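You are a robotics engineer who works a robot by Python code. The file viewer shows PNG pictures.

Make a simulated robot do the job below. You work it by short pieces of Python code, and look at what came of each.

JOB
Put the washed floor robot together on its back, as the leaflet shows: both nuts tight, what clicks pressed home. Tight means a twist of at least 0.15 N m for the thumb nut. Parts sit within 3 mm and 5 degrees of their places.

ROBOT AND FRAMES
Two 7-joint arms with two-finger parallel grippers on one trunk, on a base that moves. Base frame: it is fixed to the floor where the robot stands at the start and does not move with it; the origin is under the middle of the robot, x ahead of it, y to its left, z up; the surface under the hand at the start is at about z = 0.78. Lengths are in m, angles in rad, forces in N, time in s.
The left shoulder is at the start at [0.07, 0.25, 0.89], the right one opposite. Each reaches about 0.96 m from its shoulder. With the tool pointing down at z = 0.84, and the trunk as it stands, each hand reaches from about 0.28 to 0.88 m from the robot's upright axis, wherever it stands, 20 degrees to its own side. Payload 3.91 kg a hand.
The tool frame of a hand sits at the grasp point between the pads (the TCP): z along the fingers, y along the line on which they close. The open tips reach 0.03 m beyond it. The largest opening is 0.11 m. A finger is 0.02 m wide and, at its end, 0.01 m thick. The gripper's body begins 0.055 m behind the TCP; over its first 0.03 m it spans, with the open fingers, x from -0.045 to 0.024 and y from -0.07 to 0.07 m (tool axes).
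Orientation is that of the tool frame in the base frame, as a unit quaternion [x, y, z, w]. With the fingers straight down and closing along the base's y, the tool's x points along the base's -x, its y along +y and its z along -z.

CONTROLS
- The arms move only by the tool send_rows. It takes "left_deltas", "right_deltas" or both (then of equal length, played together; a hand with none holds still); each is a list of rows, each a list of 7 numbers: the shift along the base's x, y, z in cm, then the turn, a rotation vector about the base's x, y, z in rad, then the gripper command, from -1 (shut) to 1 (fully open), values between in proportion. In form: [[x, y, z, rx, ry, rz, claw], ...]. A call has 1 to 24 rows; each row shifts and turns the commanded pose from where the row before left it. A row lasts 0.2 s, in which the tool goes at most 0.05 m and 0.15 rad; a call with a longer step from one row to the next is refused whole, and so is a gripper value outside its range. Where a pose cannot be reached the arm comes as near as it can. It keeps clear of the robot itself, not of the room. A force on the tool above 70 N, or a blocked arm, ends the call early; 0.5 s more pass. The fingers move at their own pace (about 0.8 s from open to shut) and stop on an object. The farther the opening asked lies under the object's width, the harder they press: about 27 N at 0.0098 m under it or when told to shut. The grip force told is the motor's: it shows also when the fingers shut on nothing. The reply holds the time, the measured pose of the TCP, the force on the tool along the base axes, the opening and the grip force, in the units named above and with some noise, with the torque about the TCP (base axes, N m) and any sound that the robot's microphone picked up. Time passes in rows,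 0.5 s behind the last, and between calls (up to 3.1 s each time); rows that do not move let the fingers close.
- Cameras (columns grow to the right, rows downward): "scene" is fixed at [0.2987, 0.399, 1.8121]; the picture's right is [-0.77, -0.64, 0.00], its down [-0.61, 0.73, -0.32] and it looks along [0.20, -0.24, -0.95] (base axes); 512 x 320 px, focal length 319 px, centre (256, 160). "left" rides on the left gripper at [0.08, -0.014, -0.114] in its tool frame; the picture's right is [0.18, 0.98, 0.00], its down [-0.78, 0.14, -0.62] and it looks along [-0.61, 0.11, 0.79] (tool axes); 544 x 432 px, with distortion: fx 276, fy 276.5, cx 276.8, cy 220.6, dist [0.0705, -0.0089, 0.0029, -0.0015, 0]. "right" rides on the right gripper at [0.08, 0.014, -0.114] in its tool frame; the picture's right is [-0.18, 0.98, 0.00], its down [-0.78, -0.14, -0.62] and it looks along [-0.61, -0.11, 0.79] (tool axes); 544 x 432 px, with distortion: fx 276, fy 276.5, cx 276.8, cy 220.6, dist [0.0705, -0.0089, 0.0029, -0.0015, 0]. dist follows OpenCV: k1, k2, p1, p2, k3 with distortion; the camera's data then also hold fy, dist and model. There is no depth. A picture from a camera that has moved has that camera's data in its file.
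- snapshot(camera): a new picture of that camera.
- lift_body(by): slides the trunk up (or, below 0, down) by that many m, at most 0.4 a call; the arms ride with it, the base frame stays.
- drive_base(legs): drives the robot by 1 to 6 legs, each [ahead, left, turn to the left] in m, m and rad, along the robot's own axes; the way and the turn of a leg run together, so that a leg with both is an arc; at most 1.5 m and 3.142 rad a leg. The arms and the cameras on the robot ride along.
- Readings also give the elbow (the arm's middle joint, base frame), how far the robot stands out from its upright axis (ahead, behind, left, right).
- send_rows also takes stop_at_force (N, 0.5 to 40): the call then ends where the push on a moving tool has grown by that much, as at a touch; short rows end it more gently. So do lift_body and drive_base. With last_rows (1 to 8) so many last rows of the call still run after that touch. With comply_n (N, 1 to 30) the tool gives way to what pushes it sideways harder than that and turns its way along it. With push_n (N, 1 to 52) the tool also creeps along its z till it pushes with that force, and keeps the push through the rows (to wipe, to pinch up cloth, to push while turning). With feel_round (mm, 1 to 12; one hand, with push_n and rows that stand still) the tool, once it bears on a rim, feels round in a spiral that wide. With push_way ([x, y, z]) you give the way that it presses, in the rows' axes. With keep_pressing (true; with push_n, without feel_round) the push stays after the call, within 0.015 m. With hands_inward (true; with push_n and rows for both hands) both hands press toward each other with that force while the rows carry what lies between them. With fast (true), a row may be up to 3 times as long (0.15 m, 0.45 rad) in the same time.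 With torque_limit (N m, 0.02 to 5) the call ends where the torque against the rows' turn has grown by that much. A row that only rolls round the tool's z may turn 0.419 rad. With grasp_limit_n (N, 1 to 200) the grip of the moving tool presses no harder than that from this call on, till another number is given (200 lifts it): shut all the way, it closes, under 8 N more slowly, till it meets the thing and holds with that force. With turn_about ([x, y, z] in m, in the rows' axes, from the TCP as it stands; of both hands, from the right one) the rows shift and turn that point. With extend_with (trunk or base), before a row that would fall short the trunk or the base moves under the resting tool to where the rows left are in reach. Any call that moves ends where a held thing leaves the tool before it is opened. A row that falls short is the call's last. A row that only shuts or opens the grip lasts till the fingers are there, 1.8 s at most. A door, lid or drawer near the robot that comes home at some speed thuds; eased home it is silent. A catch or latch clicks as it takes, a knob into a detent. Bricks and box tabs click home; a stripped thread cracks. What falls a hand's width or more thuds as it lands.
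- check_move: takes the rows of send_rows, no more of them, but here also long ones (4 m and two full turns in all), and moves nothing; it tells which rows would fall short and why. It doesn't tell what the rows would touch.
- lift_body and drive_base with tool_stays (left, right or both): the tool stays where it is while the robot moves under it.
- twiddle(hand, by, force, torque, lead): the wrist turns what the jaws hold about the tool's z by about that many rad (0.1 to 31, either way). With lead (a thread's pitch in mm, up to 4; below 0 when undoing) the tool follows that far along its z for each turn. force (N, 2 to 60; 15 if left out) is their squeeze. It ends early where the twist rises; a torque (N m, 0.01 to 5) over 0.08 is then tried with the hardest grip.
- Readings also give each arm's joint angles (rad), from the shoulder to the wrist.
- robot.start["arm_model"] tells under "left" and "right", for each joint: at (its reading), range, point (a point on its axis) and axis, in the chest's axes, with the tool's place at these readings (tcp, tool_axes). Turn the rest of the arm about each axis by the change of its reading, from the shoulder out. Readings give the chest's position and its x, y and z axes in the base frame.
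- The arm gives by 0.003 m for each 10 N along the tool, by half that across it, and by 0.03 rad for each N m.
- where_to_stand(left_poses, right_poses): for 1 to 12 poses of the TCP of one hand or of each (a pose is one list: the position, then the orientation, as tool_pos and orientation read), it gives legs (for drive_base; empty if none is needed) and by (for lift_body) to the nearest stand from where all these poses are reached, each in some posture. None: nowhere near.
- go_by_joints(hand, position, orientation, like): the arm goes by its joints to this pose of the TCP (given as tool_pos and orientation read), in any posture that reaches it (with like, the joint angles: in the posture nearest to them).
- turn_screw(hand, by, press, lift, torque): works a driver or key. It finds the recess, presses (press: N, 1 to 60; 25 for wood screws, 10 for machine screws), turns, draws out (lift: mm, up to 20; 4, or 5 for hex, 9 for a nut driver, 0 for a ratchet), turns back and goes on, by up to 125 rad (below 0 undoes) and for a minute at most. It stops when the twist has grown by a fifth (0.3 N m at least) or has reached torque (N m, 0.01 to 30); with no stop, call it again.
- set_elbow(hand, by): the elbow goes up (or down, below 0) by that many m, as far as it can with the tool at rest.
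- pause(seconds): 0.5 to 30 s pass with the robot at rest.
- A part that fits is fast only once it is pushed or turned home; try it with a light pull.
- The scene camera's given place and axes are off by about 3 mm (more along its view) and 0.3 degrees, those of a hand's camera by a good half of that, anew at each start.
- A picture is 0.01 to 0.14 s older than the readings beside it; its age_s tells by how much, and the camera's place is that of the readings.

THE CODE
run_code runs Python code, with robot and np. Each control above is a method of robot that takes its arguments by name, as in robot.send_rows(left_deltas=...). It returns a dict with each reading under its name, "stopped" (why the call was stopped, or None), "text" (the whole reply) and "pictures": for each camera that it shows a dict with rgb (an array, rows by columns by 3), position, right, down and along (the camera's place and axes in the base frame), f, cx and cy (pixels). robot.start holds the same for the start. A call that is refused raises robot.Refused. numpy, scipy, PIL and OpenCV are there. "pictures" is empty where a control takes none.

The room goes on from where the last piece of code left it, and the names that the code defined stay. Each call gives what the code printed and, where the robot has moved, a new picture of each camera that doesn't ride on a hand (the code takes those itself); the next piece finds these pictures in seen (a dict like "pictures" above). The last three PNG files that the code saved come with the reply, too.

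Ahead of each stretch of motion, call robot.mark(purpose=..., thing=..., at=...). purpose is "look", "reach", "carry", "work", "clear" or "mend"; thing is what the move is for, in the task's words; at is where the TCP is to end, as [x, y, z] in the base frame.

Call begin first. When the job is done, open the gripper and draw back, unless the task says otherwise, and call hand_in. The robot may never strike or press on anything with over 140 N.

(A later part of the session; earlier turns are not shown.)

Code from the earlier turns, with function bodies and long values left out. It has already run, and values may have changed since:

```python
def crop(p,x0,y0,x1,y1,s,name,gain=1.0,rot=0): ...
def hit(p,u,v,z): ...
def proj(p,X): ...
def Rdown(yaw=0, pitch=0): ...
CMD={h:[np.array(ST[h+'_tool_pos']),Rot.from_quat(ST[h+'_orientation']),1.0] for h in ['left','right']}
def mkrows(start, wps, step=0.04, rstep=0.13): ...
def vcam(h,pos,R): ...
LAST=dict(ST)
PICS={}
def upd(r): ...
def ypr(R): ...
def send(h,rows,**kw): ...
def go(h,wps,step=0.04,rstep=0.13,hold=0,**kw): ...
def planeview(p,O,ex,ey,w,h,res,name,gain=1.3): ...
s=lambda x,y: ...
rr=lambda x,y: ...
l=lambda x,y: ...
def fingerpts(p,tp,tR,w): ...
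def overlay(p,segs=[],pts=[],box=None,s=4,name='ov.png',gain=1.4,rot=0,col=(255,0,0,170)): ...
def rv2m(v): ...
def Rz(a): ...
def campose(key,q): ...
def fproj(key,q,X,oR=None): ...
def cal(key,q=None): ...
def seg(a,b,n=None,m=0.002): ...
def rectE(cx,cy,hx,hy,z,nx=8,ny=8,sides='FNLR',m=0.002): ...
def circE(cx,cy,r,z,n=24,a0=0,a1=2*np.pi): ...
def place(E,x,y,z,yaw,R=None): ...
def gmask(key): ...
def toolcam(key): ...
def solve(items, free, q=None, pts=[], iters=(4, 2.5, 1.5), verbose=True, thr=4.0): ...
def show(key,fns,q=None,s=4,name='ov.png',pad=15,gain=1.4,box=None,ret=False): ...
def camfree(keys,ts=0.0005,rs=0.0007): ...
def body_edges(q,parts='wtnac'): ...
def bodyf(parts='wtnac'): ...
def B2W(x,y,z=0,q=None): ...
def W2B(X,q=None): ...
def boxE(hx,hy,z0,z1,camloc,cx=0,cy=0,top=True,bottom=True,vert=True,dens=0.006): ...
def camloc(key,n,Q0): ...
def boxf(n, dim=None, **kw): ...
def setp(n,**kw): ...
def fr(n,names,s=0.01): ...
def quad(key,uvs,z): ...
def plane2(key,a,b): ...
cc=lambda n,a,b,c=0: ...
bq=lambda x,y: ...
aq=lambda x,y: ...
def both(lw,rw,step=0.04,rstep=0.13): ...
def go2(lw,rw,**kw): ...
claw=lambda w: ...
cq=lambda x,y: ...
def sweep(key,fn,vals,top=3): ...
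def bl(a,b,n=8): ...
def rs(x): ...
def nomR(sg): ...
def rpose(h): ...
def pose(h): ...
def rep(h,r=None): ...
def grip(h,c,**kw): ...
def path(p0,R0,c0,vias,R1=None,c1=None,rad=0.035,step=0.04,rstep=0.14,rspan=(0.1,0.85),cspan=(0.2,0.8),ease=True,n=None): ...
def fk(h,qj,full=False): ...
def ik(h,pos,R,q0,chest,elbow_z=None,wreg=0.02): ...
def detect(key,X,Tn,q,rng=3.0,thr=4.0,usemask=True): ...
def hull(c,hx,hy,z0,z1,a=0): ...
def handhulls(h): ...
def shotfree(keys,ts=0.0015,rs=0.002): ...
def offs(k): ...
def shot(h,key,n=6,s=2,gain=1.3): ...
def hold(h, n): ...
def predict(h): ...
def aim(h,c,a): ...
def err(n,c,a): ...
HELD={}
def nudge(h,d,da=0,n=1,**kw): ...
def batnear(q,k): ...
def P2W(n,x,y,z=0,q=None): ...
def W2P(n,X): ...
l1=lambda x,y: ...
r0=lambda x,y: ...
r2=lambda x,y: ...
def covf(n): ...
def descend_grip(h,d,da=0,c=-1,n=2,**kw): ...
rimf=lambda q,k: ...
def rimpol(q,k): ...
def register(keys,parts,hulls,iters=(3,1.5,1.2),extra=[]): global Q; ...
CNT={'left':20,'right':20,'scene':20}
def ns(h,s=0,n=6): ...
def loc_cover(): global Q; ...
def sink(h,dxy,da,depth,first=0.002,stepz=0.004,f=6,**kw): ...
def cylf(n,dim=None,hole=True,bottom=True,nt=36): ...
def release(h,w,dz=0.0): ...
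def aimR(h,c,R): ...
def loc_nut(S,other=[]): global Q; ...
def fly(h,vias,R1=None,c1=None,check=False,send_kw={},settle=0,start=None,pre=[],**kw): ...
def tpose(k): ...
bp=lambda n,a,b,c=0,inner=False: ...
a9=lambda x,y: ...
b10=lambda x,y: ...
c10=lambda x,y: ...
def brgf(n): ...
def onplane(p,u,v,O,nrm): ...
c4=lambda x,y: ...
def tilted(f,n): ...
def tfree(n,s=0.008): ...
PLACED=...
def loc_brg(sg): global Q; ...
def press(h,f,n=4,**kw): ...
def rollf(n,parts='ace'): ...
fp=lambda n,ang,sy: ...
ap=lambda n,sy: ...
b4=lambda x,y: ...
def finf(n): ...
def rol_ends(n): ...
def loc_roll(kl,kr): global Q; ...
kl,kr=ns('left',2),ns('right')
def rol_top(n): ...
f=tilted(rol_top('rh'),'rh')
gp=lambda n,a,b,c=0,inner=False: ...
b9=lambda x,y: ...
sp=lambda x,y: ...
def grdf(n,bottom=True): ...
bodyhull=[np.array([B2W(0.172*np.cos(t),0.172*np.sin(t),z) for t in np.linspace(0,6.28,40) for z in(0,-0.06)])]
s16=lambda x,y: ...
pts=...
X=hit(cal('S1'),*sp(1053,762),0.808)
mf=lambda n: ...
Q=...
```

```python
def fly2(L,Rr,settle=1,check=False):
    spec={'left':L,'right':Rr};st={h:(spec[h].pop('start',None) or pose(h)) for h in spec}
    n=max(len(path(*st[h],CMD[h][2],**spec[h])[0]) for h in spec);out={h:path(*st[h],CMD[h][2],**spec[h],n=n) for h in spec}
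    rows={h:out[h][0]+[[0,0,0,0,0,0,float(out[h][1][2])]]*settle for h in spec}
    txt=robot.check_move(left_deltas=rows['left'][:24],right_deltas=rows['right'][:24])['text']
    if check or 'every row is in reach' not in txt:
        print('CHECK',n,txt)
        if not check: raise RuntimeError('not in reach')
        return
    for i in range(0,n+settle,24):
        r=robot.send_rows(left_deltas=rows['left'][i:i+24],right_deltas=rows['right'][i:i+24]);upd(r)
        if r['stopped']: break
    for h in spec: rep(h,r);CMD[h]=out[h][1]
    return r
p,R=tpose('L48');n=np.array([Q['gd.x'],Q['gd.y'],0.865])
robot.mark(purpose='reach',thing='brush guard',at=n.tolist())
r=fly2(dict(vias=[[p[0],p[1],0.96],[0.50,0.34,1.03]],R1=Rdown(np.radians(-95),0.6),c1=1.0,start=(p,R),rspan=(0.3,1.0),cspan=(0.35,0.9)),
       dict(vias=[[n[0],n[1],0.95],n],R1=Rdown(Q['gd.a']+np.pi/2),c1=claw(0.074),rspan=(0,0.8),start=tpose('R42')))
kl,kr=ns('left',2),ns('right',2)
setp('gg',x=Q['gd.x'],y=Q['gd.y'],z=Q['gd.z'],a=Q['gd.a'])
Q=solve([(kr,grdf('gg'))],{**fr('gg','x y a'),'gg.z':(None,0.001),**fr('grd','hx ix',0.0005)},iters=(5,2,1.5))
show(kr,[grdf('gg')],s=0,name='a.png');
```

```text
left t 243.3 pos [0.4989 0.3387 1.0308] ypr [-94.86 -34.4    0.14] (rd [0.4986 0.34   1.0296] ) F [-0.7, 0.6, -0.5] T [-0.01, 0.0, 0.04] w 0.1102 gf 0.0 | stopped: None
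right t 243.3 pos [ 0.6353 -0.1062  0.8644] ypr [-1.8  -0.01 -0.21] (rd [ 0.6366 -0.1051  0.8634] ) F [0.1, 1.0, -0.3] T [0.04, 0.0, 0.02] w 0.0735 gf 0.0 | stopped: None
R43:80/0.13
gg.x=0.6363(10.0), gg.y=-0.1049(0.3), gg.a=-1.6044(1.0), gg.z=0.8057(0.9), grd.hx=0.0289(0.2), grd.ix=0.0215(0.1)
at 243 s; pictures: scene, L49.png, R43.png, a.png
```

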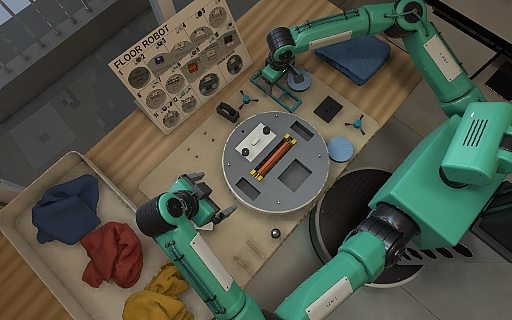

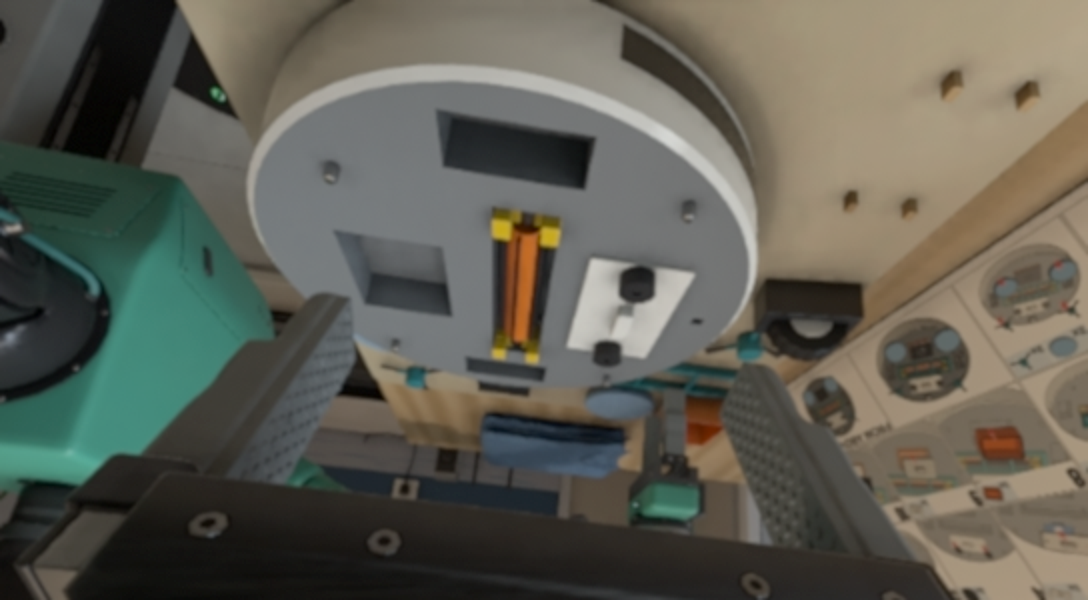

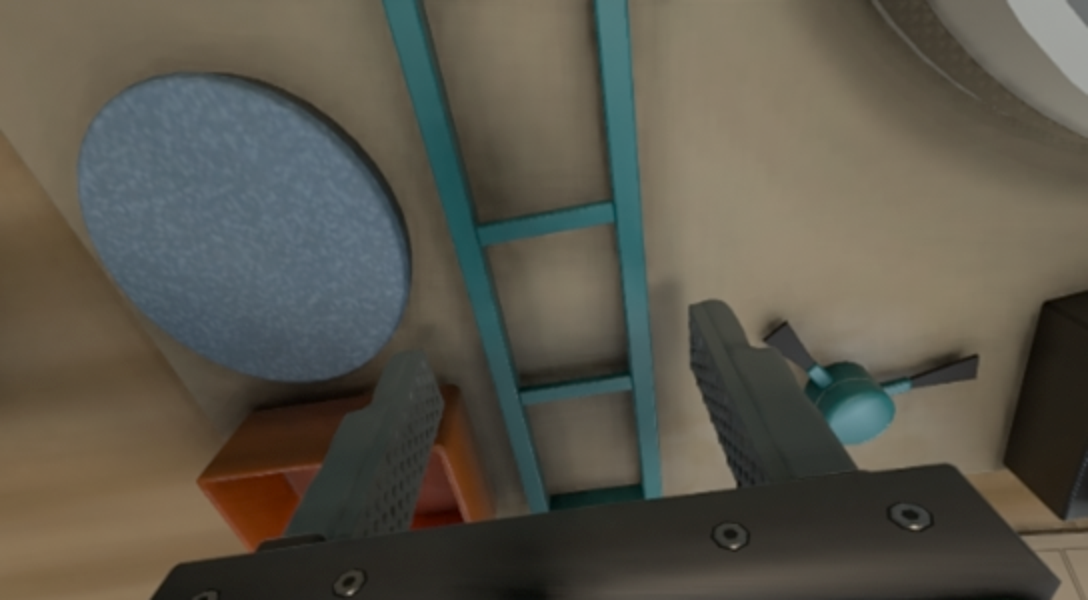

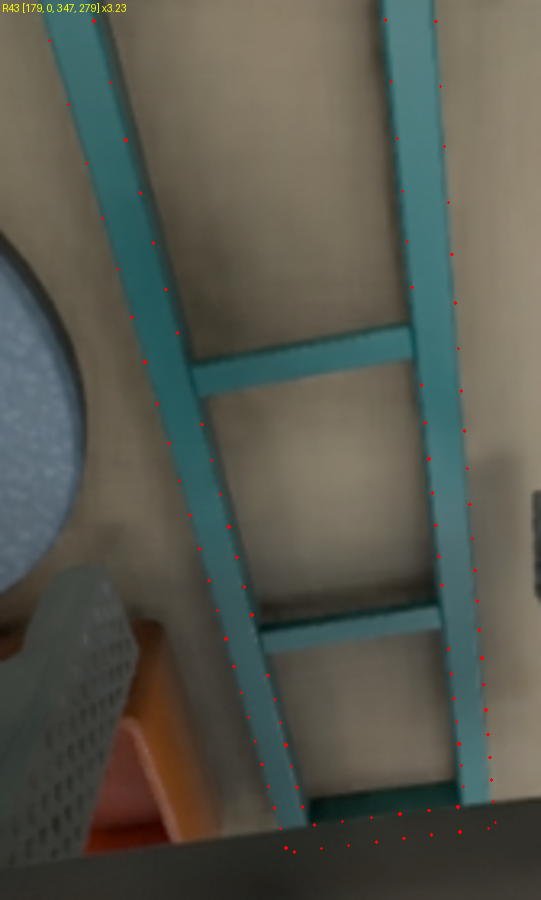

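```python
setp('grd',cy=0.031,cw=0.0025,cz=0.0)
def barf(n):
    def f(q,k):
        E=[seg([-0.019,s_*q['grd.cy']+t*q['grd.cw'],-q['grd.cz']],[0.019,s_*q['grd.cy']+t*q['grd.cw'],-q['grd.cz']],8) for s_ in(-1,1) for t in(-1,1)]
        return place(E,q[n+'.x'],q[n+'.y'],q[n+'.z'],q[n+'.a'])
    return f
p=cal(kr);print([W2P('gg',hit(p,u/2,v/2,0.8055)) for u,v in[(550,214),(552,234),(575,385),(577,398)]])
Q=solve([(k,barf('gd')) for k in['R2','R42','R0','L37']]+[(kr,barf('gg')),(kr,grdf('gg'))],{**fr('grd','cy cw',0.002),'grd.cz':(0,0.0007),**fr('gg','x y a'),'gg.z':(0.8055,0.0007)},iters=(3,2,1.5))
show(kr,[grdf('gg'),barf('gg')],s=0,name='a.png');
p,R=pose('right')
robot.mark(purpose='reach',thing='brush guard',at=[0.636,-0.105,0.8275])
CMD['right'][2]=claw(0.069)
r=descend_grip('right',[Q['gg.x']-p[0],Q['gg.y']-p[1],Q['gg.z']-0.0068+0.0287-p[2]],n=3)
kr=ns('right',2);p,R=pose('right')
Q=solve([(kr,grdf('gg')),(kr,barf('gg'))],{**fr('gg','x y a'),'gg.z':(0.8055,0.0008)},iters=(4,2,1.5))
hold('right','gg');print(HELD['right'])
```

```text
[array([-0.0019, -0.0327, -0.0002]), array([-0.0014, -0.027 , -0.0002]), array([-0.0001,  0.0276, -0.0002]), array([ 0.0001,  0.0333, -0.0002])]
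R2:32/0.23 R42:32/0.13 R0:30/0.30 L37:11/0.14 R43:32/0.12 R43:80/0.13
grd.cy=0.0300(0.1), grd.cw=0.0027(0.1), grd.cz=-0.0001(0.1), gg.x=0.6363(0.2), gg.y=-0.1049(0.1), gg.a=-1.6045(1.0), gg.z=0.8057(0.3)
right t 245.3 pos [ 0.6375 -0.1074  0.8284] ypr [-1.89 -0.06 -0.23] (rd [ 0.6371 -0.106   0.8265] ) F [-0.8, 0.4, -0.2] T [-0.03, 0.05, 0.01] w 0.0571 gf 26.7 | stopped: None
R44:50/0.11 R44:32/0.12
gg.x=0.6366(0.1), gg.y=-0.1069(0.1), gg.a=-1.6057(1.2), gg.z=0.8062(0.2)
('gg', array([0.0009, 0.0006, 0.0222]), np.float64(-1.5727286192918521))
at 245 s; pictures: scene, a.png, R44.png
```

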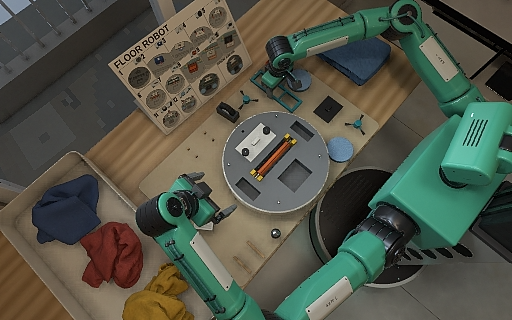

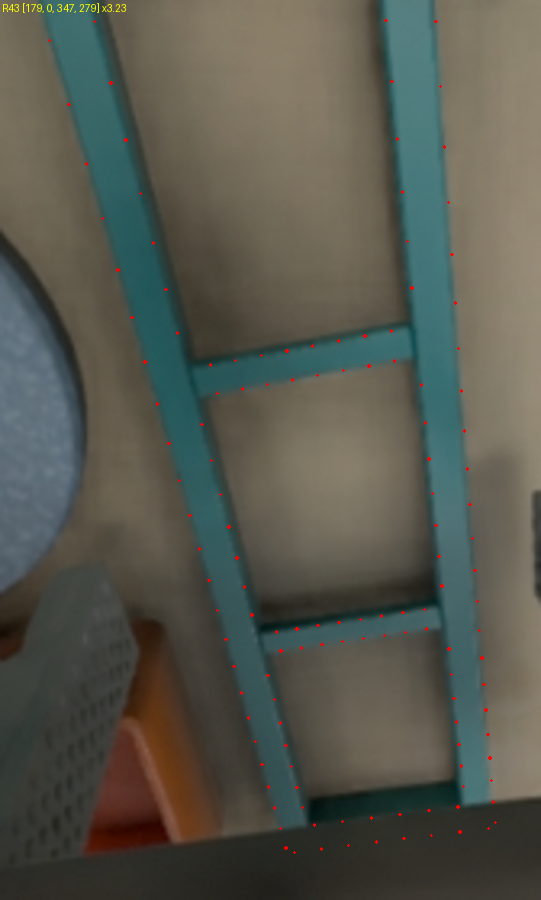

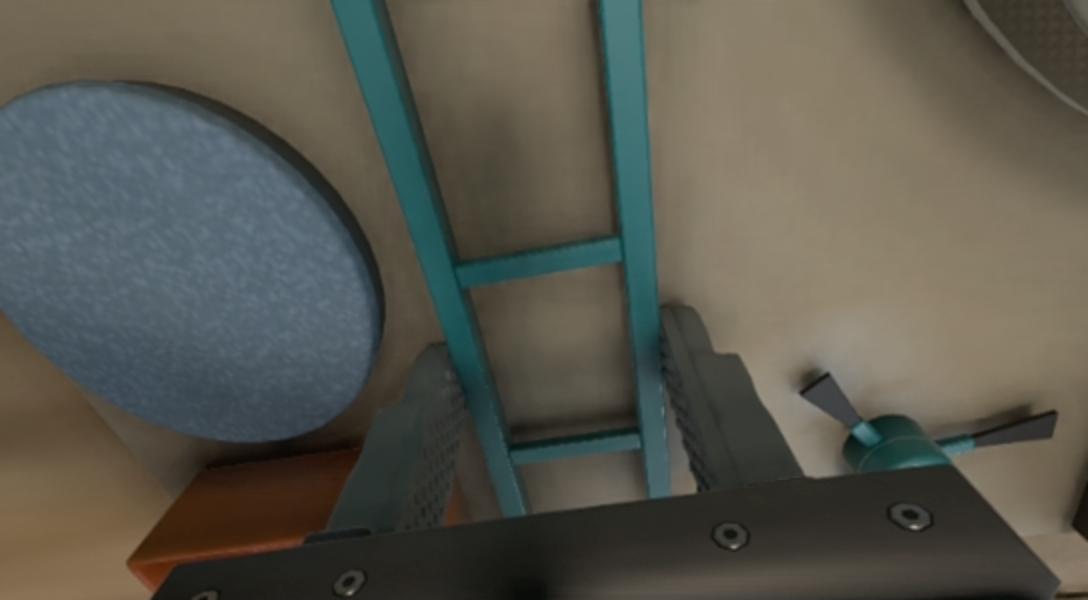

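```python
goal=B2W(Q['tx'],0,0.027);tp,tR=aim('right',goal,Q['ba'])
vias=[[p[0],p[1],0.94],[tp[0],tp[1],0.94],tp]
robot.mark(purpose='carry',thing='brush guard',at=tp.tolist())
r=fly('right',vias,tR,settle=2,step=0.03,rspan=(0.2,0.85))
PLACED.append(hull(B2W(Q['tx'],0,0.0),0.02,0.089,-0.002,0.005,Q['ba']))
def loc_guard():
    global Q
    kl,kr=ns('left',2),ns('right',2)
    c=predict('right');hb=[hull(c,0.029,0.1,-0.012,0,Q['ba'])];hh=handhulls('right')
    register([kl,kr],'wnc',{kr:hb+PLACED,kl:hb+hh+PLACED},extra=[(kr,covf('c3'),hb+PLACED[1:]),(kl,covf('c3'),hb+hh+PLACED[1:])])
    c=tpose(kr)[0]+tpose(kr)[1].apply(HELD['right'][1]);setp('gg',x=c[0],y=c[1],z=c[2]);err('gg',B2W(Q['tx'],0,0.0117),Q['ba'])
    Q['gg.rx']=0;Q['gg.ry']=0;f1=tilted(grdf('gg',False),'gg');f2=tilted(barf('gg'),'gg')
    Q=solve([(kr,f1),(kr,f2),(kl,f1,hh)],{**fr('gg','x y z a',0.002),**tfree('gg',0.01)},iters=(3,1.5,1.2));d,da=err('gg',B2W(Q['tx'],0,0.0117),Q['ba'])
    show(kl,[f1],s=0,name='a.png');return d,da
d,da=loc_guard()
```

```text
right t 249.4 pos [0.4719 0.1155 0.9042] ypr [87.43 -0.1   0.43] (rd [0.4718 0.1164 0.9043] ) F [-0.7, -0.8, -0.6] T [0.01, -0.01, 0.0] w 0.0571 gf 26.7 | stopped: None
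L50:67/0.16 R45:37/0.07 L50:88/0.09 R45:16/0.24 R45:30/0.31 L50:34/0.16

L50 fit off mm [-0.3 -1.  -0.5] rot mrad [-0.2  0.4  0.2] rd-cam [1.  1.7 0.1] [-1.  -3.3 -1. ]
R45 fit off mm [-0.7  0.6  0.1] rot mrad [-1.2  1.1 -0.4] rd-cam [-0.1  0.9  0.1] [-1.9  1.1  2.4]
ERR mm [-1.64  2.49 14.52] deg -0.36
R45:53/0.19 R45:32/0.25 L50:77/0.46
gg.x=0.4707(0.1), gg.y=0.1154(0.1), gg.z=0.8816(0.2), gg.a=-0.0484(1.1), gg.rx=0.0064(2.4), gg.ry=0.0072(6.9)
ERR mm [-1.3   2.77 14.02] deg -0.45
at 249 s; pictures: scene, L50.png, R45.png, a.png
```

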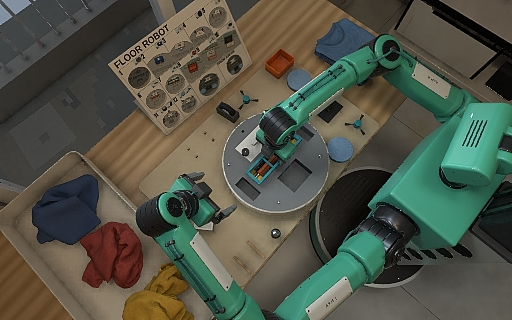

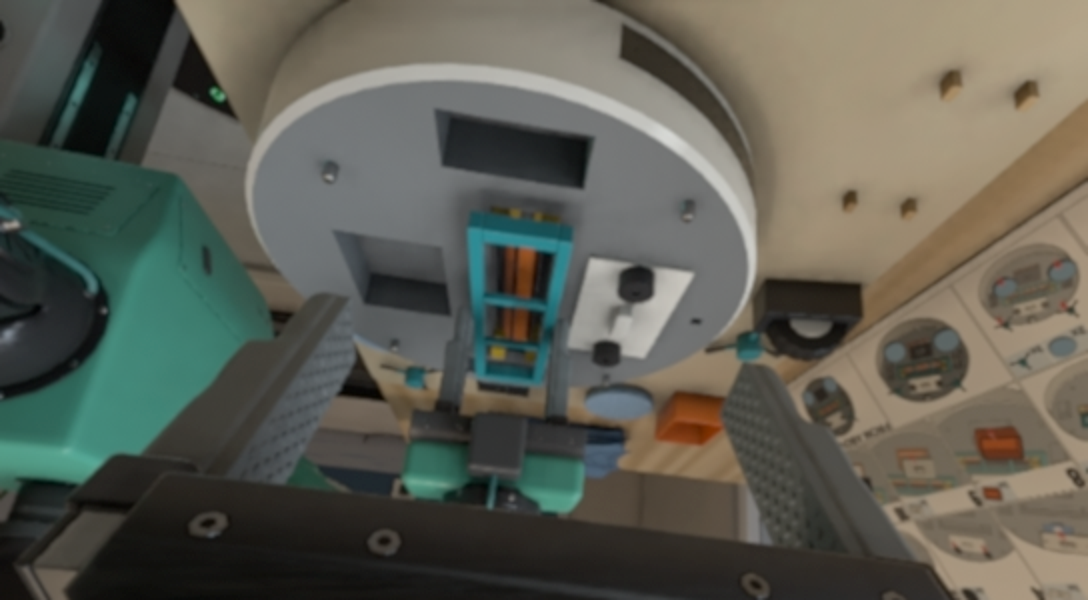

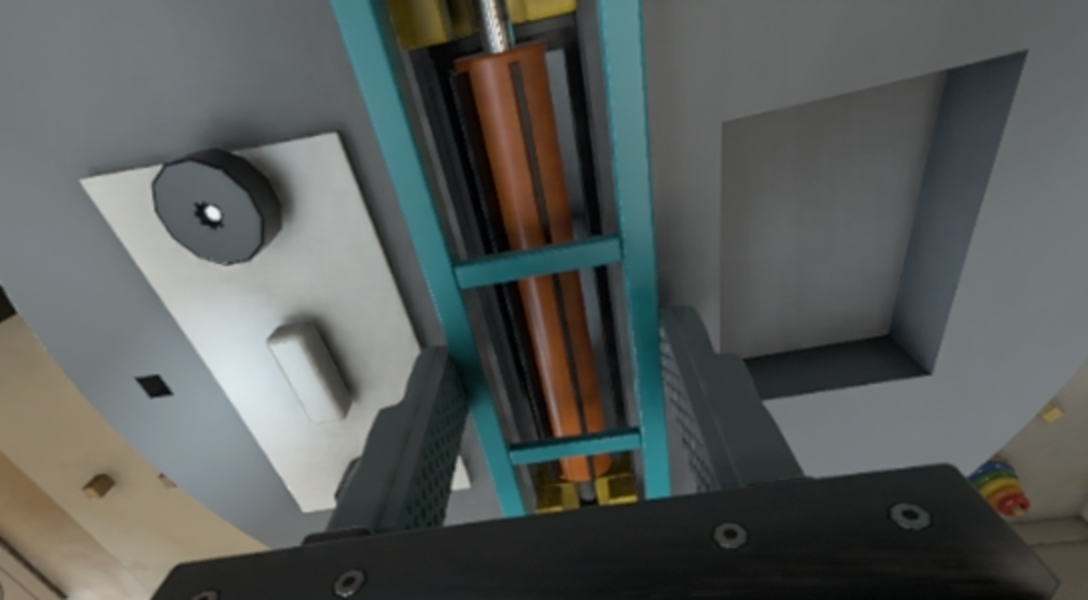

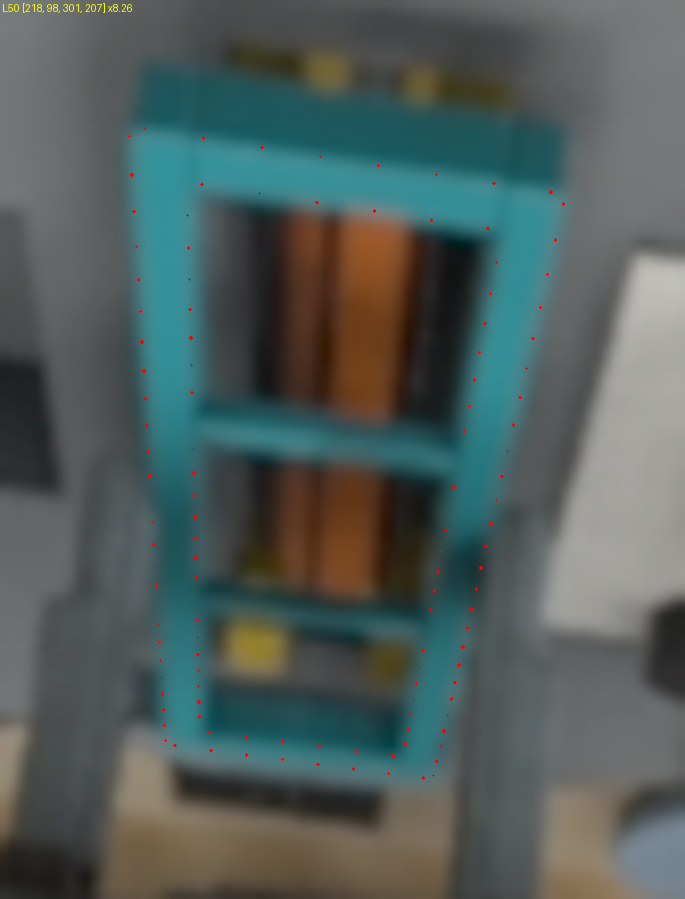

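```python
robot.mark(purpose='carry',thing='brush guard',at=[0.472,0.1125,0.889])
rows=[[0.14,-0.27,0,-0.004,-0.003,0.007,-1]]+[[0,0,-0.2,0,0,0,-1]]*2+[[0,0,-0.3,0,0,0,-1]]*5
r=send('right',rows,stop_at_force=6)
d,da=loc_guard()
```

```text
right t 251.8 pos [0.4718 0.1138 0.8892] ypr [87.94  0.11 -0.23] (rd [0.4729 0.1129 0.8893] ) F [-1.7, -1.7, 1.0] T [0.04, -0.04, -0.01] w 0.0571 gf 26.3 | stopped: stopped in row 8 (right hand): the force on the tool changed by as much as was asked; the commanded pose now lies on the row's line, as far along as the tool got
   >> heard: snap / stopped in row 8 (right hand): the force on the tool changed by as much as was asked; the commanded pose now lies on the row's line, as far along as the tool got
L51:67/0.09 R46:34/0.10 L51:85/0.07 R46:10/0.24 R46:28/0.32 L51:31/0.18

L51 fit off mm [-0.3 -1.8 -0.6] rot mrad [-0.1  0.6  1.1] rd-cam [ 1.   0.9 -0. ] [-0.6 -3.1  0.7]
R46 fit off mm [ 0.5 -0.1  0.3] rot mrad [-0.8  0.7 -0.6] rd-cam [ 1.1 -0.9  0.1] [1.9 1.2 2. ]
ERR mm [-0.27  0.09 -0.25] deg 0.15
R46:55/0.19 R46:32/0.31 L51:88/0.45
gg.x=0.4723(0.1), gg.y=0.1132(0.1), gg.z=0.8663(0.2), gg.a=-0.0387(1.0), gg.rx=0.0107(2.3), gg.ry=0.0009(6.8)
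ERR mm [ 0.25  0.61 -1.19] deg 0.1
at 252 s; pictures: scene, L51.png, R46.png, a.png
```

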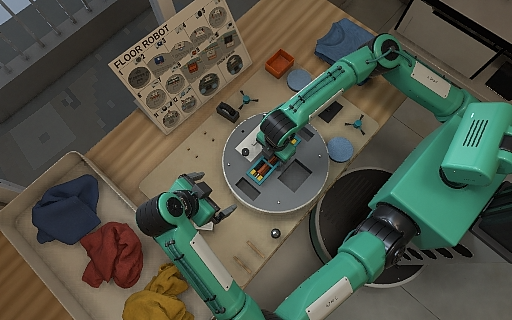

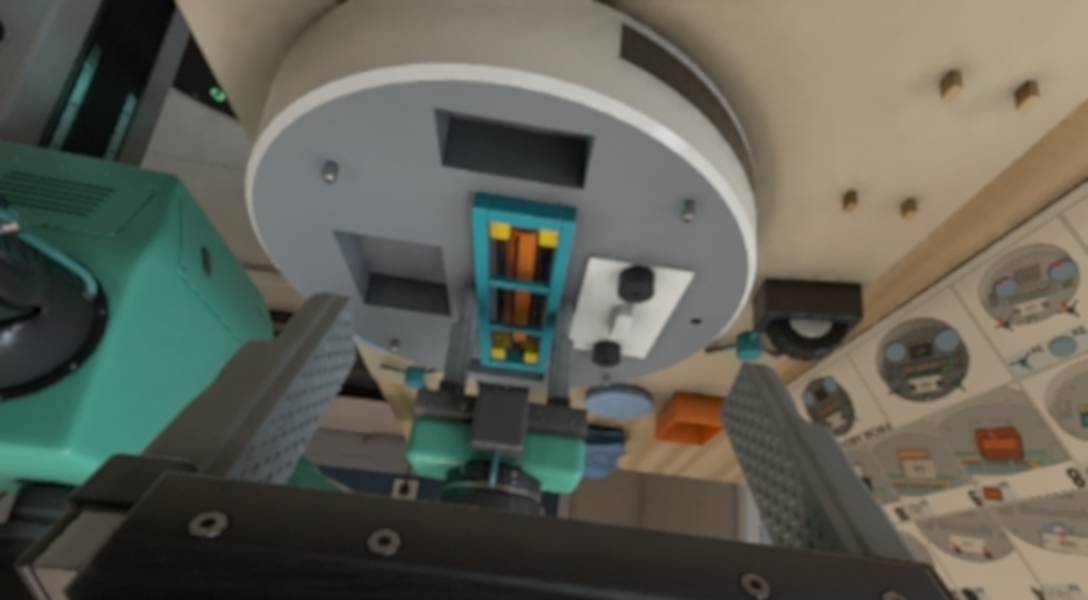

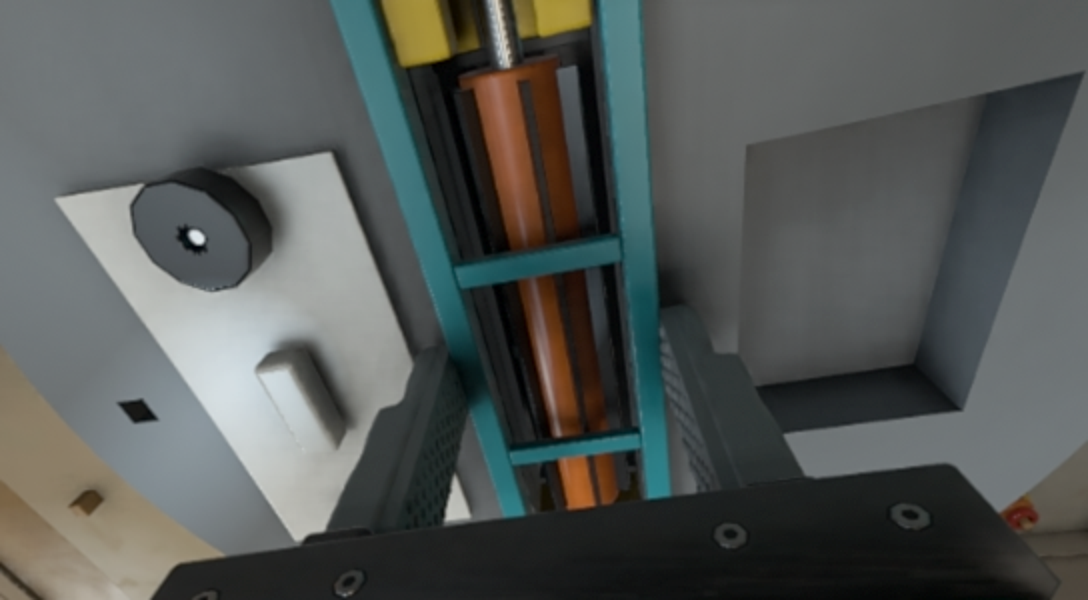

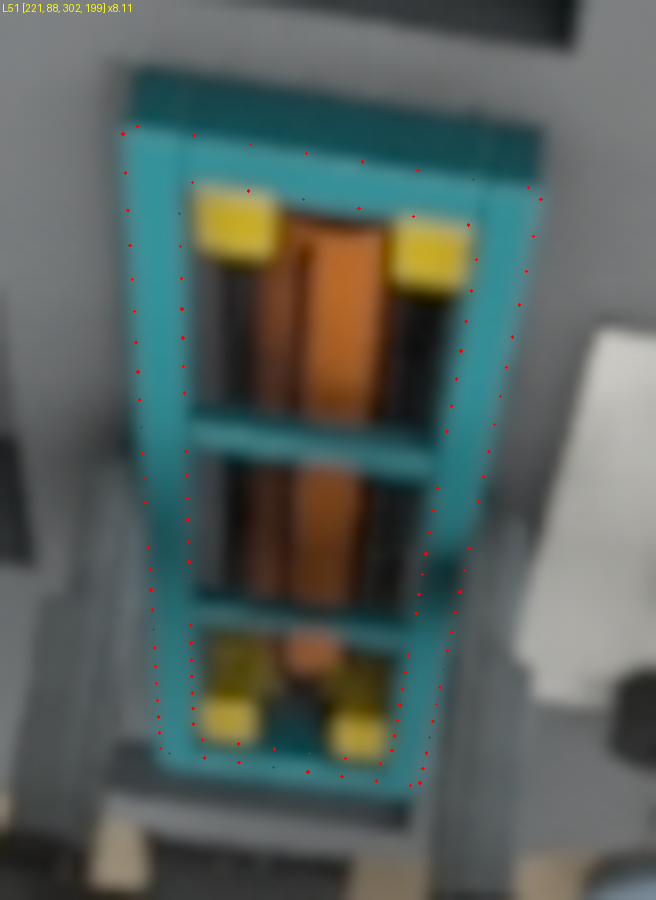

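```python
def press_pull(h,f=15,down=0.009,up=0.0016):
    c=float(CMD[h][2]);n=int(np.ceil(down/0.0015))
    rows=[[0,0,float(-down/n*100),0,0,0,c]]*n+[[0,0,up*100,0,0,0,c]]+[[0,0,0,0,0,0,c]]*3
    r=send(h,rows,stop_at_force=f,last_rows=4);print('mean',r.get(h+'_mean force'));return r
robot.mark(purpose='work',thing='brush guard',at=[0.472,0.113,0.889])
r=press_pull('right')
d,da=loc_guard()
```

```text
right t 254.3 pos [0.4719 0.1138 0.8891] ypr [87.95  0.09 -0.21] (rd [0.473  0.1129 0.8893] ) F [-4.0, 2.5, -2.9] T [0.08, -0.06, -0.07] w 0.0571 gf 26.7 | stopped: None
   >> a touch in row 6; it went on from row 7
mean [-4.17, 1.92, -2.47]
L52:67/0.09 R47:34/0.08 L52:86/0.09 R47:10/0.16 R47:28/0.30 L52:31/0.17

L52 fit off mm [-0.4 -1.7 -0.5] rot mrad [-0.1  0.6  1.1] rd-cam [1. 1. 0.] [-0.2 -2.9  0.5]
R47 fit off mm [ 0.5 -0.2  0.4] rot mrad [-0.7  0.7 -0.7] rd-cam [ 1.1 -0.9  0.2] [1.6 0.7 1.8]
ERR mm [-0.26  0.09 -0.23] deg 0.16
R47:55/0.17 R47:32/0.32 L52:82/0.46
gg.x=0.4723(0.1), gg.y=0.1132(0.1), gg.z=0.8663(0.2), gg.a=-0.0385(1.0), gg.rx=0.0115(2.3), gg.ry=0.0014(6.7)
ERR mm [ 0.29  0.63 -1.22] deg 0.11
at 254 s; pictures: scene, L52.png, R47.png, a.png
```

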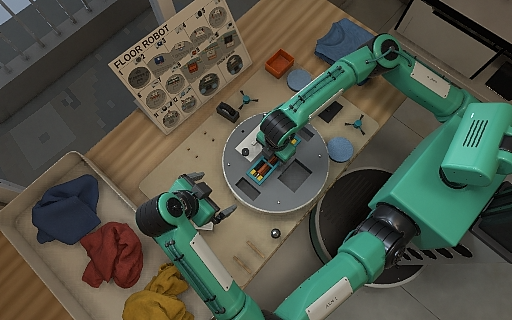

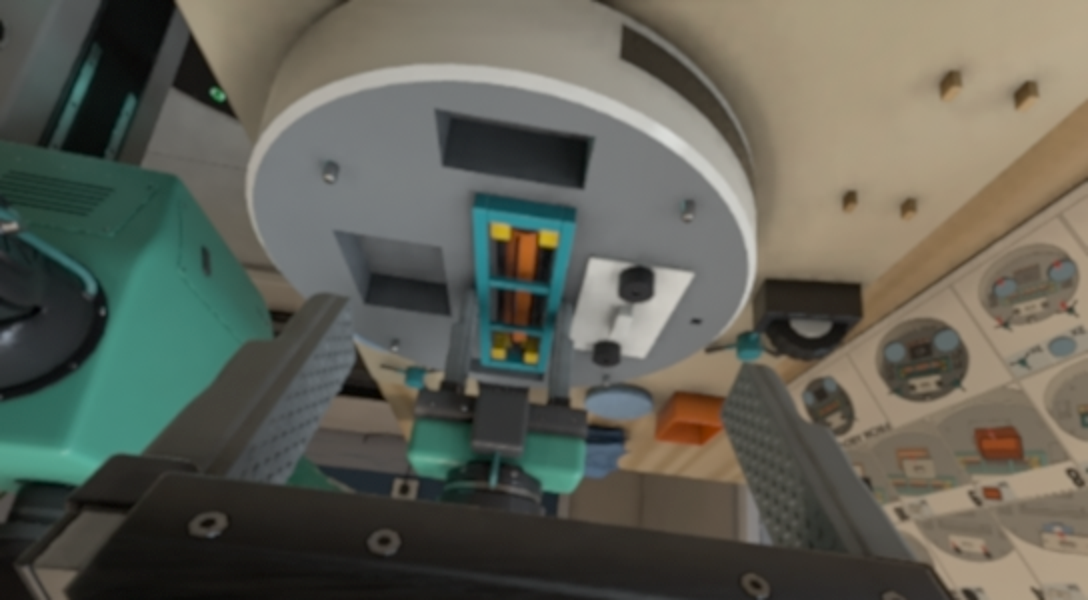

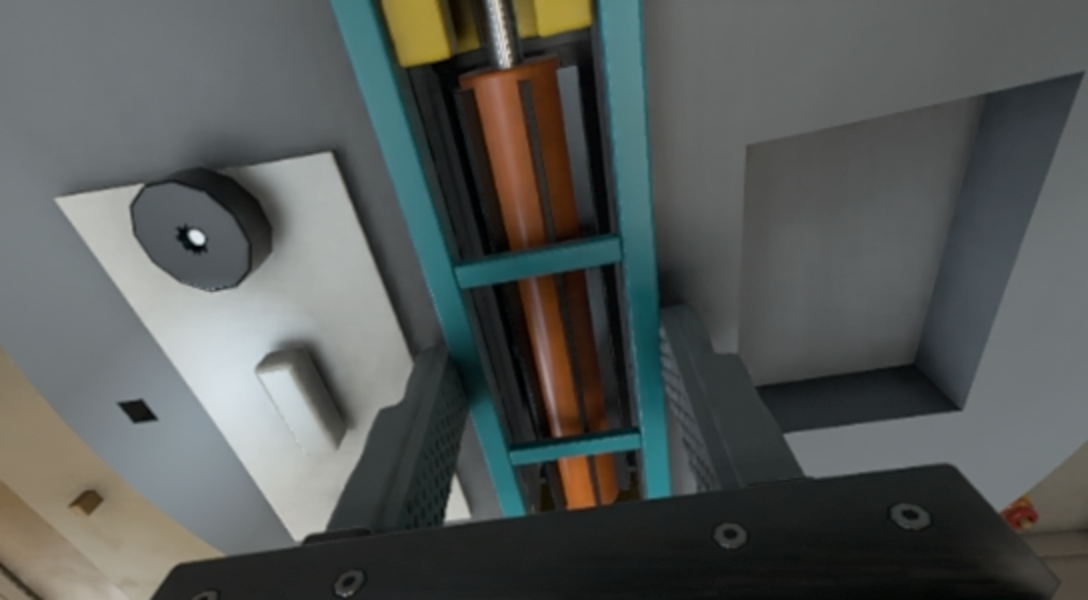

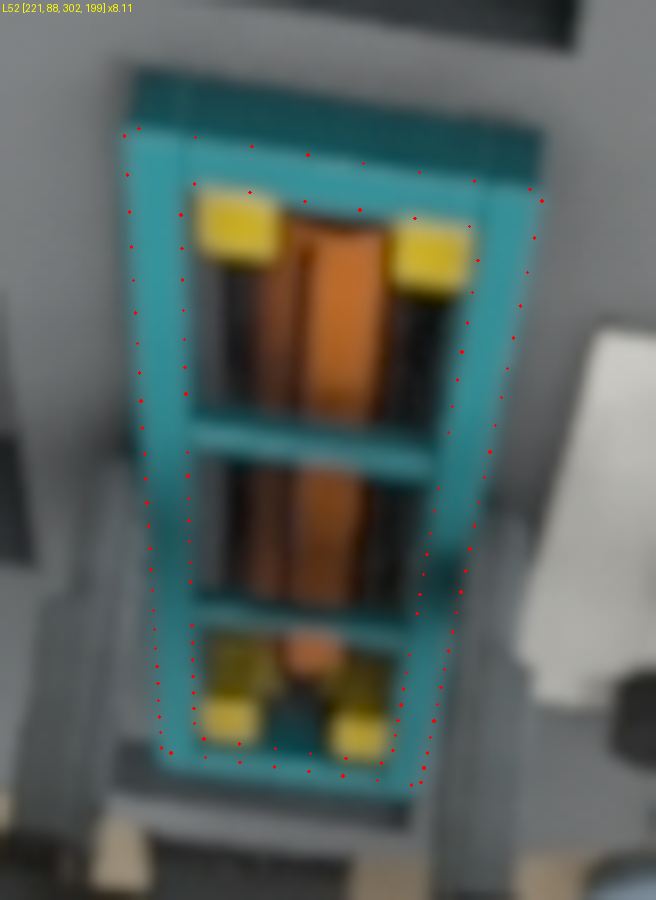

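```python
robot.mark(purpose='clear',thing='brush guard',at=[0.472,0.113,0.93])
r=release('right',0.063)
PLACED.append(hull(B2W(Q['tx'],0,0.0115),0.029,0.1,-0.0115,0,Q['ba']))
p,R=pose('right');n=np.array([Q['bin.x'],Q['bin.y'],0.88])
vias=[[p[0],p[1],0.935],[n[0],n[1],0.935],n]
robot.mark(purpose='reach',thing='dust bin',at=n.tolist())
r=fly('right',vias,Rdown(np.pi/2-0.04),claw(0.086),settle=1,cspan=(0.3,0.8))
kl,kr=ns('left',2),ns('right',2)
setp('bh',x=Q['bin.x'],y=Q['bin.y'],z=Q['bin.z'],a=-0.04);Q['bin.h']=0.04;Q['bin.t']=0.0025
show(kr,[boxf('bh','bin')],s=0,name='a.png');
```

```text
right t 255.8 pos [0.4722 0.1142 0.8892] ypr [87.94  0.15 -0.16] (rd [0.4733 0.1133 0.8894] ) F [-0.2, -0.3, -0.4] T [-0.01, -0.01, 0.02] w 0.0628 gf 0.0 | stopped: None
right t 259.5 pos [ 0.6954 -0.1971  0.8819] ypr [87.69  0.08 -0.06] (rd [ 0.6945 -0.197   0.8805] ) F [-1.0, 0.0, 0.1] T [0.01, -0.02, -0.02] w 0.086 gf 0.1 | stopped: None
at 260 s; pictures: scene, L53.png, R48.png, a.png
```

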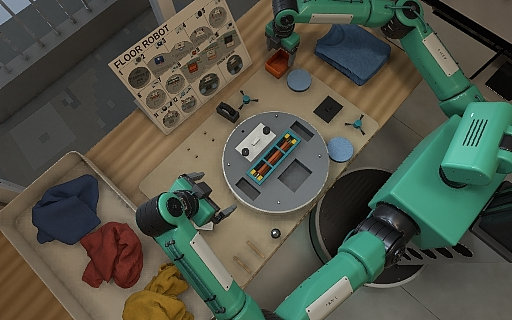

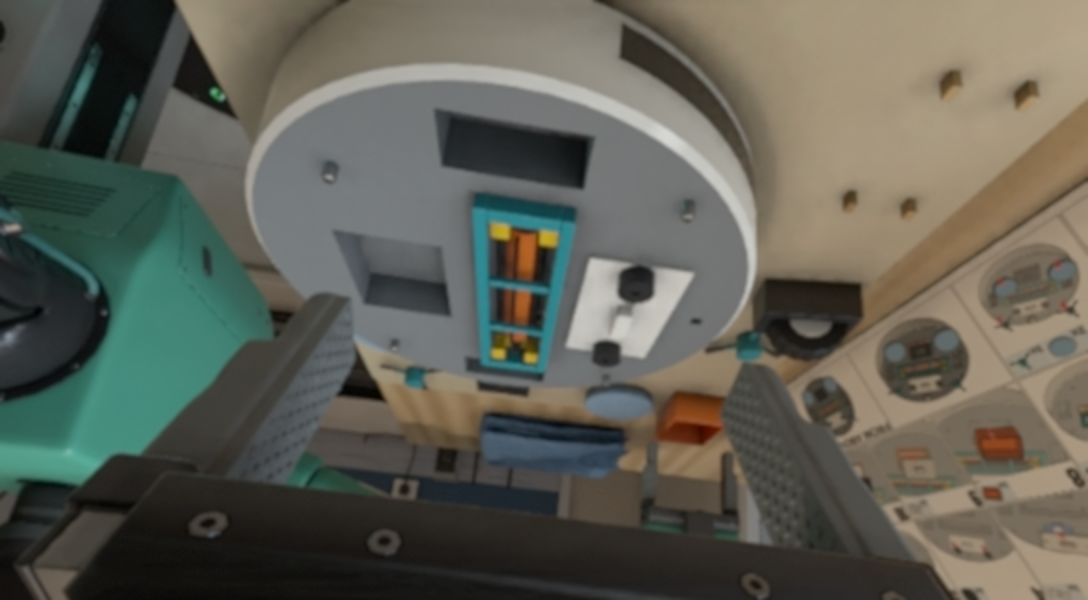

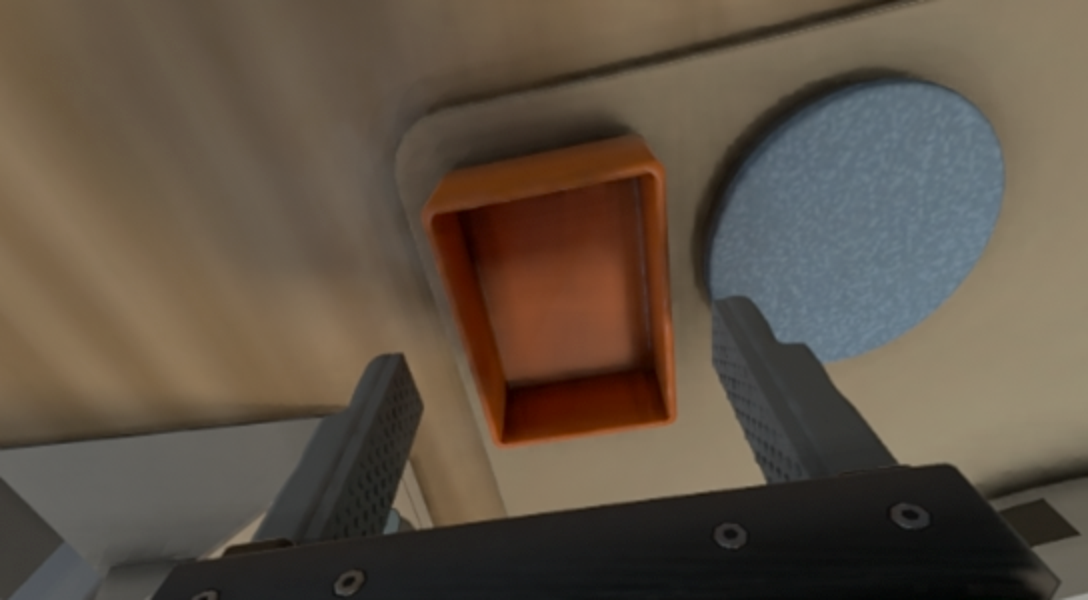

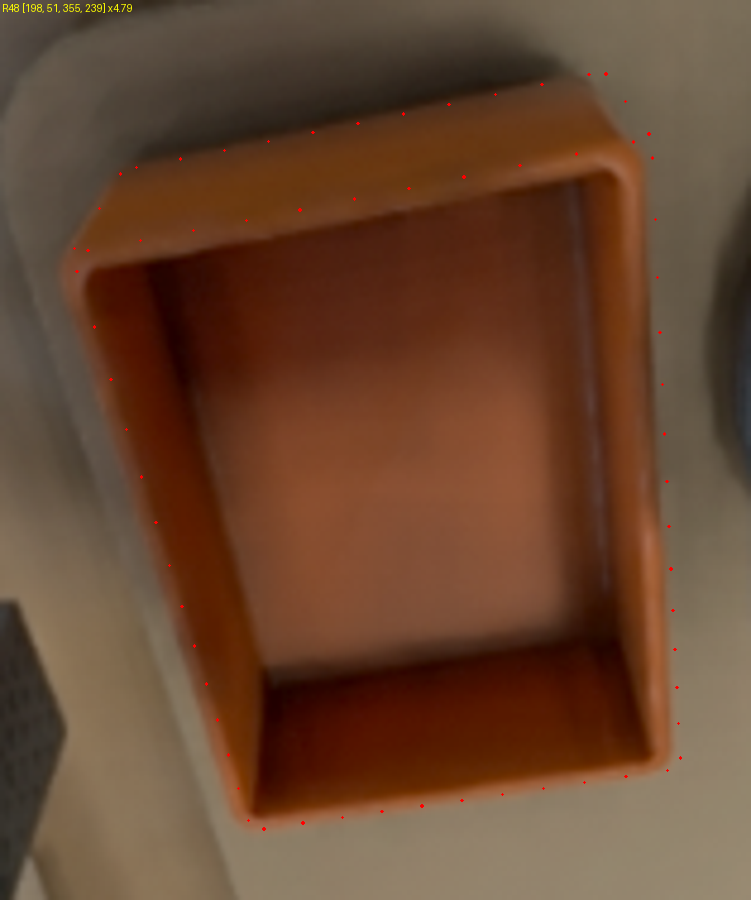

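```python
def binf(n,bottom=True):
    Q0=dict(Q)
    def f(q,k):
        cl=camloc(k,n,Q0);hx,hy,t=q['bin.hx'],q['bin.hy'],q['bin.t']
        vis={'F':cl[0]>0.036,'N':cl[0]<-0.036,'L':cl[1]>0.046,'R':cl[1]<-0.046};fs=''.join(s for s in'FNLR' if vis[s]);bs=''.join(s for s in'FNLR' if not vis[s])
        E=rectE(0,0,hx,hy,0,10,14,bs,m=0.006)
        if fs:
            E+=rectE(0,0,hx-t,hy-t,0,10,14,fs,m=0.006)
            if bottom:E+=rectE(0,0,hx,hy,-q['bin.h'],10,14,fs,m=0.006)
        return place(E,q[n+'.x'],q[n+'.y'],q[n+'.z'],q[n+'.a'])
    return f
Q['bh.x']+=0.0012;Q['bh.y']-=0.0005
Q=solve([(kr,binf('bh')),('S1',binf('bh')),('L52',binf('bh')),('R43',binf('bh'))],{**fr('bh','x y z a',0.003),**fr('bin','hx hy t h',0.001),**shotfree([kr,'R43'],0.0008,0.001)},iters=(3,2,1.5));offs(kr)
show(kr,[binf('bh')],s=0,name='a.png')
p,R=tpose(kr);print(p)
```

```text
R48:58/0.12 S1:71/0.38 L52:52/0.25 R43:12/0.12
bh.x=0.6922(0.4), bh.y=-0.1955(0.5), bh.z=0.8328(0.5), bh.a=-0.0416(2.7), bin.hx=0.0340(0.2), bin.hy=0.0429(0.2), bin.t=0.0027(0.2), bin.h=0.0389(0.6)
R48 fit off mm [-0.8  1.3 -0.3] rot mrad [0.3 0.2 0.1] rd-cam [-0.9  0.1 -1.4] [0.  2.5 0.8]
[ 0.6946 -0.1958  0.8816]
at 260 s; pictures: a.png
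```

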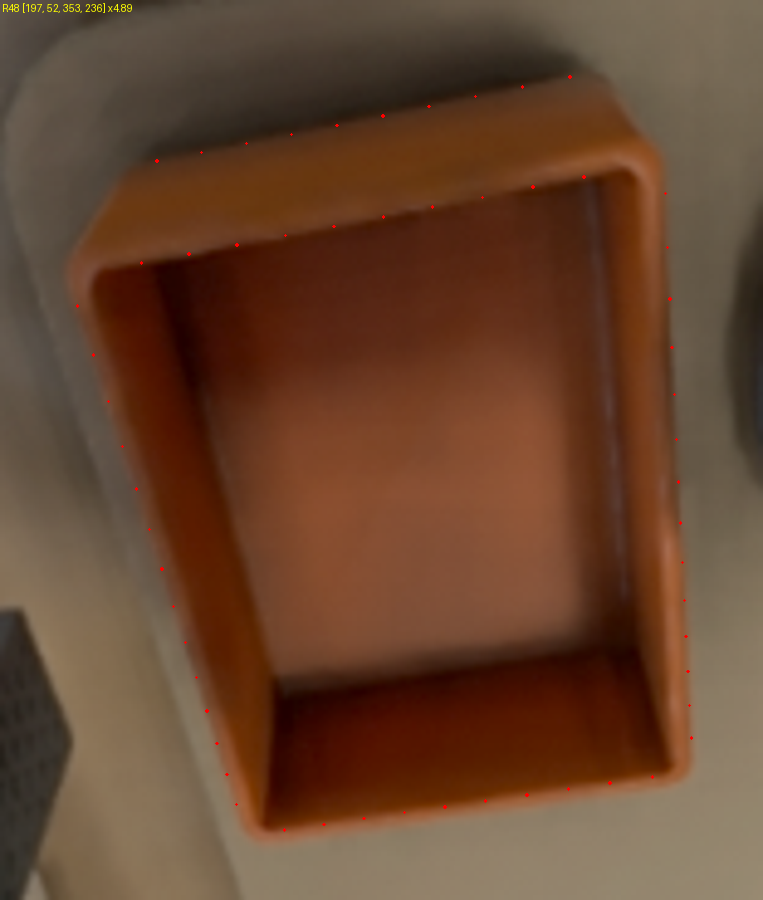

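```python
def binf(n,bottom=True):
    Q0=dict(Q)
    def f(q,k):
        cl=camloc(k,n,Q0);hx,hy,t=q['bin.hx'],q['bin.hy'],q['bin.t']
        E=rectE(0,0,hx,hy,0,14,14,'FN',m=0.006)+rectE(0,0,hx-t,hy-t,0,14,10,'LR',m=0.006)
        if bottom:E+=rectE(0,0,hx,hy,-q['bin.h'],14,10,'L' if cl[1]>0 else 'R',m=0.006)
        return place(E,q[n+'.x'],q[n+'.y'],q[n+'.z'],q[n+'.a'])
    return f
Q['bin.hy']=0.0438;Q['bin.t']=0.0024;Q['bh.y']+=0.001
Q=solve([(kr,binf('bh')),('L52',binf('bh'))],{**fr('bh','x y a',0.003),'bh.z':(0.8328,0.0005),'bin.hy':(0.0438,0.0003),**fr('bin','t h',0.001)},iters=(2,1.5))
robot.mark(purpose='reach',thing='dust bin',at=[0.6922,-0.1945,0.854])
r=descend_grip('right',[Q['bh.x']-p[0],Q['bh.y']-p[1],Q['bh.z']-0.0075+0.0287-p[2]],n=2)
kr=ns('right');p,R=pose('right')
Q=solve([(kr,binf('bh'))],{**fr('bh','x y a',0.003),'bh.z':(0.8328,0.001)},iters=(4,2,1.5))
hold('right','bh');print(HELD['right'])
assert 0.065<LAST['right_gripper_width']<0.071
goal=B2W(Q['nx'],0,0.045);tp,tR=aim('right',goal,Q['ba'])
vias=[[p[0],p[1],0.95],[tp[0],tp[1],0.95],tp]
robot.mark(purpose='carry',thing='dust bin',at=tp.tolist())
r=fly('right',vias,tR,settle=2)
def loc_bin():
    global Q
    kl,kr=ns('left',2),ns('right',2)
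    c=predict('right');hb=[hull(c,0.034,0.044,-0.039,0,Q['ba'])];hh=handhulls('right')
    register([kl,kr],'wnc',{kr:hb+PLACED,kl:hb+hh+PLACED},extra=[(kl,covf('c3'),hb+hh+PLACED[1:])])
    c=tpose(kr)[0]+tpose(kr)[1].apply(HELD['right'][1]);setp('bh',x=c[0],y=c[1],z=c[2]);g=B2W(Q['nx'],0,0.0097);err('bh',g,Q['ba'])
    Q['bh.rx']=0;Q['bh.ry']=0;f1=tilted(binf('bh',c[2]>Q['bz']+0.039),'bh')
    Q=solve([(kr,f1),(kl,f1,hh)],{**fr('bh','x y z a',0.002),**tfree('bh',0.01)},iters=(3,1.5,1.2));d,da=err('bh',g,Q['ba'])
    db=d+rv2m([Q['bh.rx'],Q['bh.ry'],0])@[0,0,-0.039]+[0,0,0.039];print('bottom err',db*1000)
    show(kl,[f1,bodyf('n')],s=0,name='a.png');return db,da
d,da=loc_bin();show('R%d'%CNT['right'],[binf('bh'),bodyf('wn'),rimf],s=0,name='b.png');
```

```text
R48:70/0.12 L52:49/0.60
bh.x=0.6923(0.1), bh.y=-0.1946(0.1), bh.a=-0.0406(2.4), bh.z=0.8335(0.2), bin.hy=0.0441(0.2), bin.t=0.0028(0.2), bin.h=0.0380(0.5)
right t 261.3 pos [ 0.6914 -0.1961  0.856 ] ypr [87.68  0.12 -0.01] (rd [ 0.6908 -0.1951  0.8554] ) F [-0.7, -0.6, 0.8] T [0.01, 0.0, -0.01] w 0.067 gf 26.8 | stopped: None
R49:57/0.13
bh.x=0.6910(0.1), bh.y=-0.1959(0.1), bh.a=-0.0405(2.5), bh.z=0.8343(0.2)
('bh', array([-0.0003,  0.0005,  0.0217]), np.float64(-1.570806114454033))
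right t 265.8 pos [0.3844 0.116  0.9227] ypr [87.61  0.22  0.05] (rd [0.385  0.1171 0.9217] ) F [0.8, 0.7, -0.1] T [0.04, 0.0, 0.01] w 0.067 gf 26.8 | stopped: None
L54:59/0.20 R50:0/0.00 L54:95/0.16 R50:15/0.09 L54:45/0.17

L54 fit off mm [-0.5 -1.9 -0.5] rot mrad [0.3 0.  1. ] rd-cam [1.  0.9 0.1] [-0.4 -3.1  0.6]
R50 fit off mm [ 0.2  0.3 -1.3] rot mrad [-0.1  0.4  0. ] rd-cam [ 0.6  1.1 -1. ] [1.  1.9 2. ]
ERR mm [-1.11  0.32 34.11] deg -0.06
R50:55/0.09 L54:35/0.28
bh.x=0.3842(0.1), bh.y=0.1162(0.1), bh.z=0.9001(0.1), bh.a=-0.0395(2.6), bh.rx=-0.0013(2.3), bh.ry=0.0025(6.1)
ERR mm [-1.    0.06 34.54] deg 0.06
bottom err [-1.0941  0.0138 34.5401]
at 266 s; pictures: scene, R50.png, a.png, b.png
```

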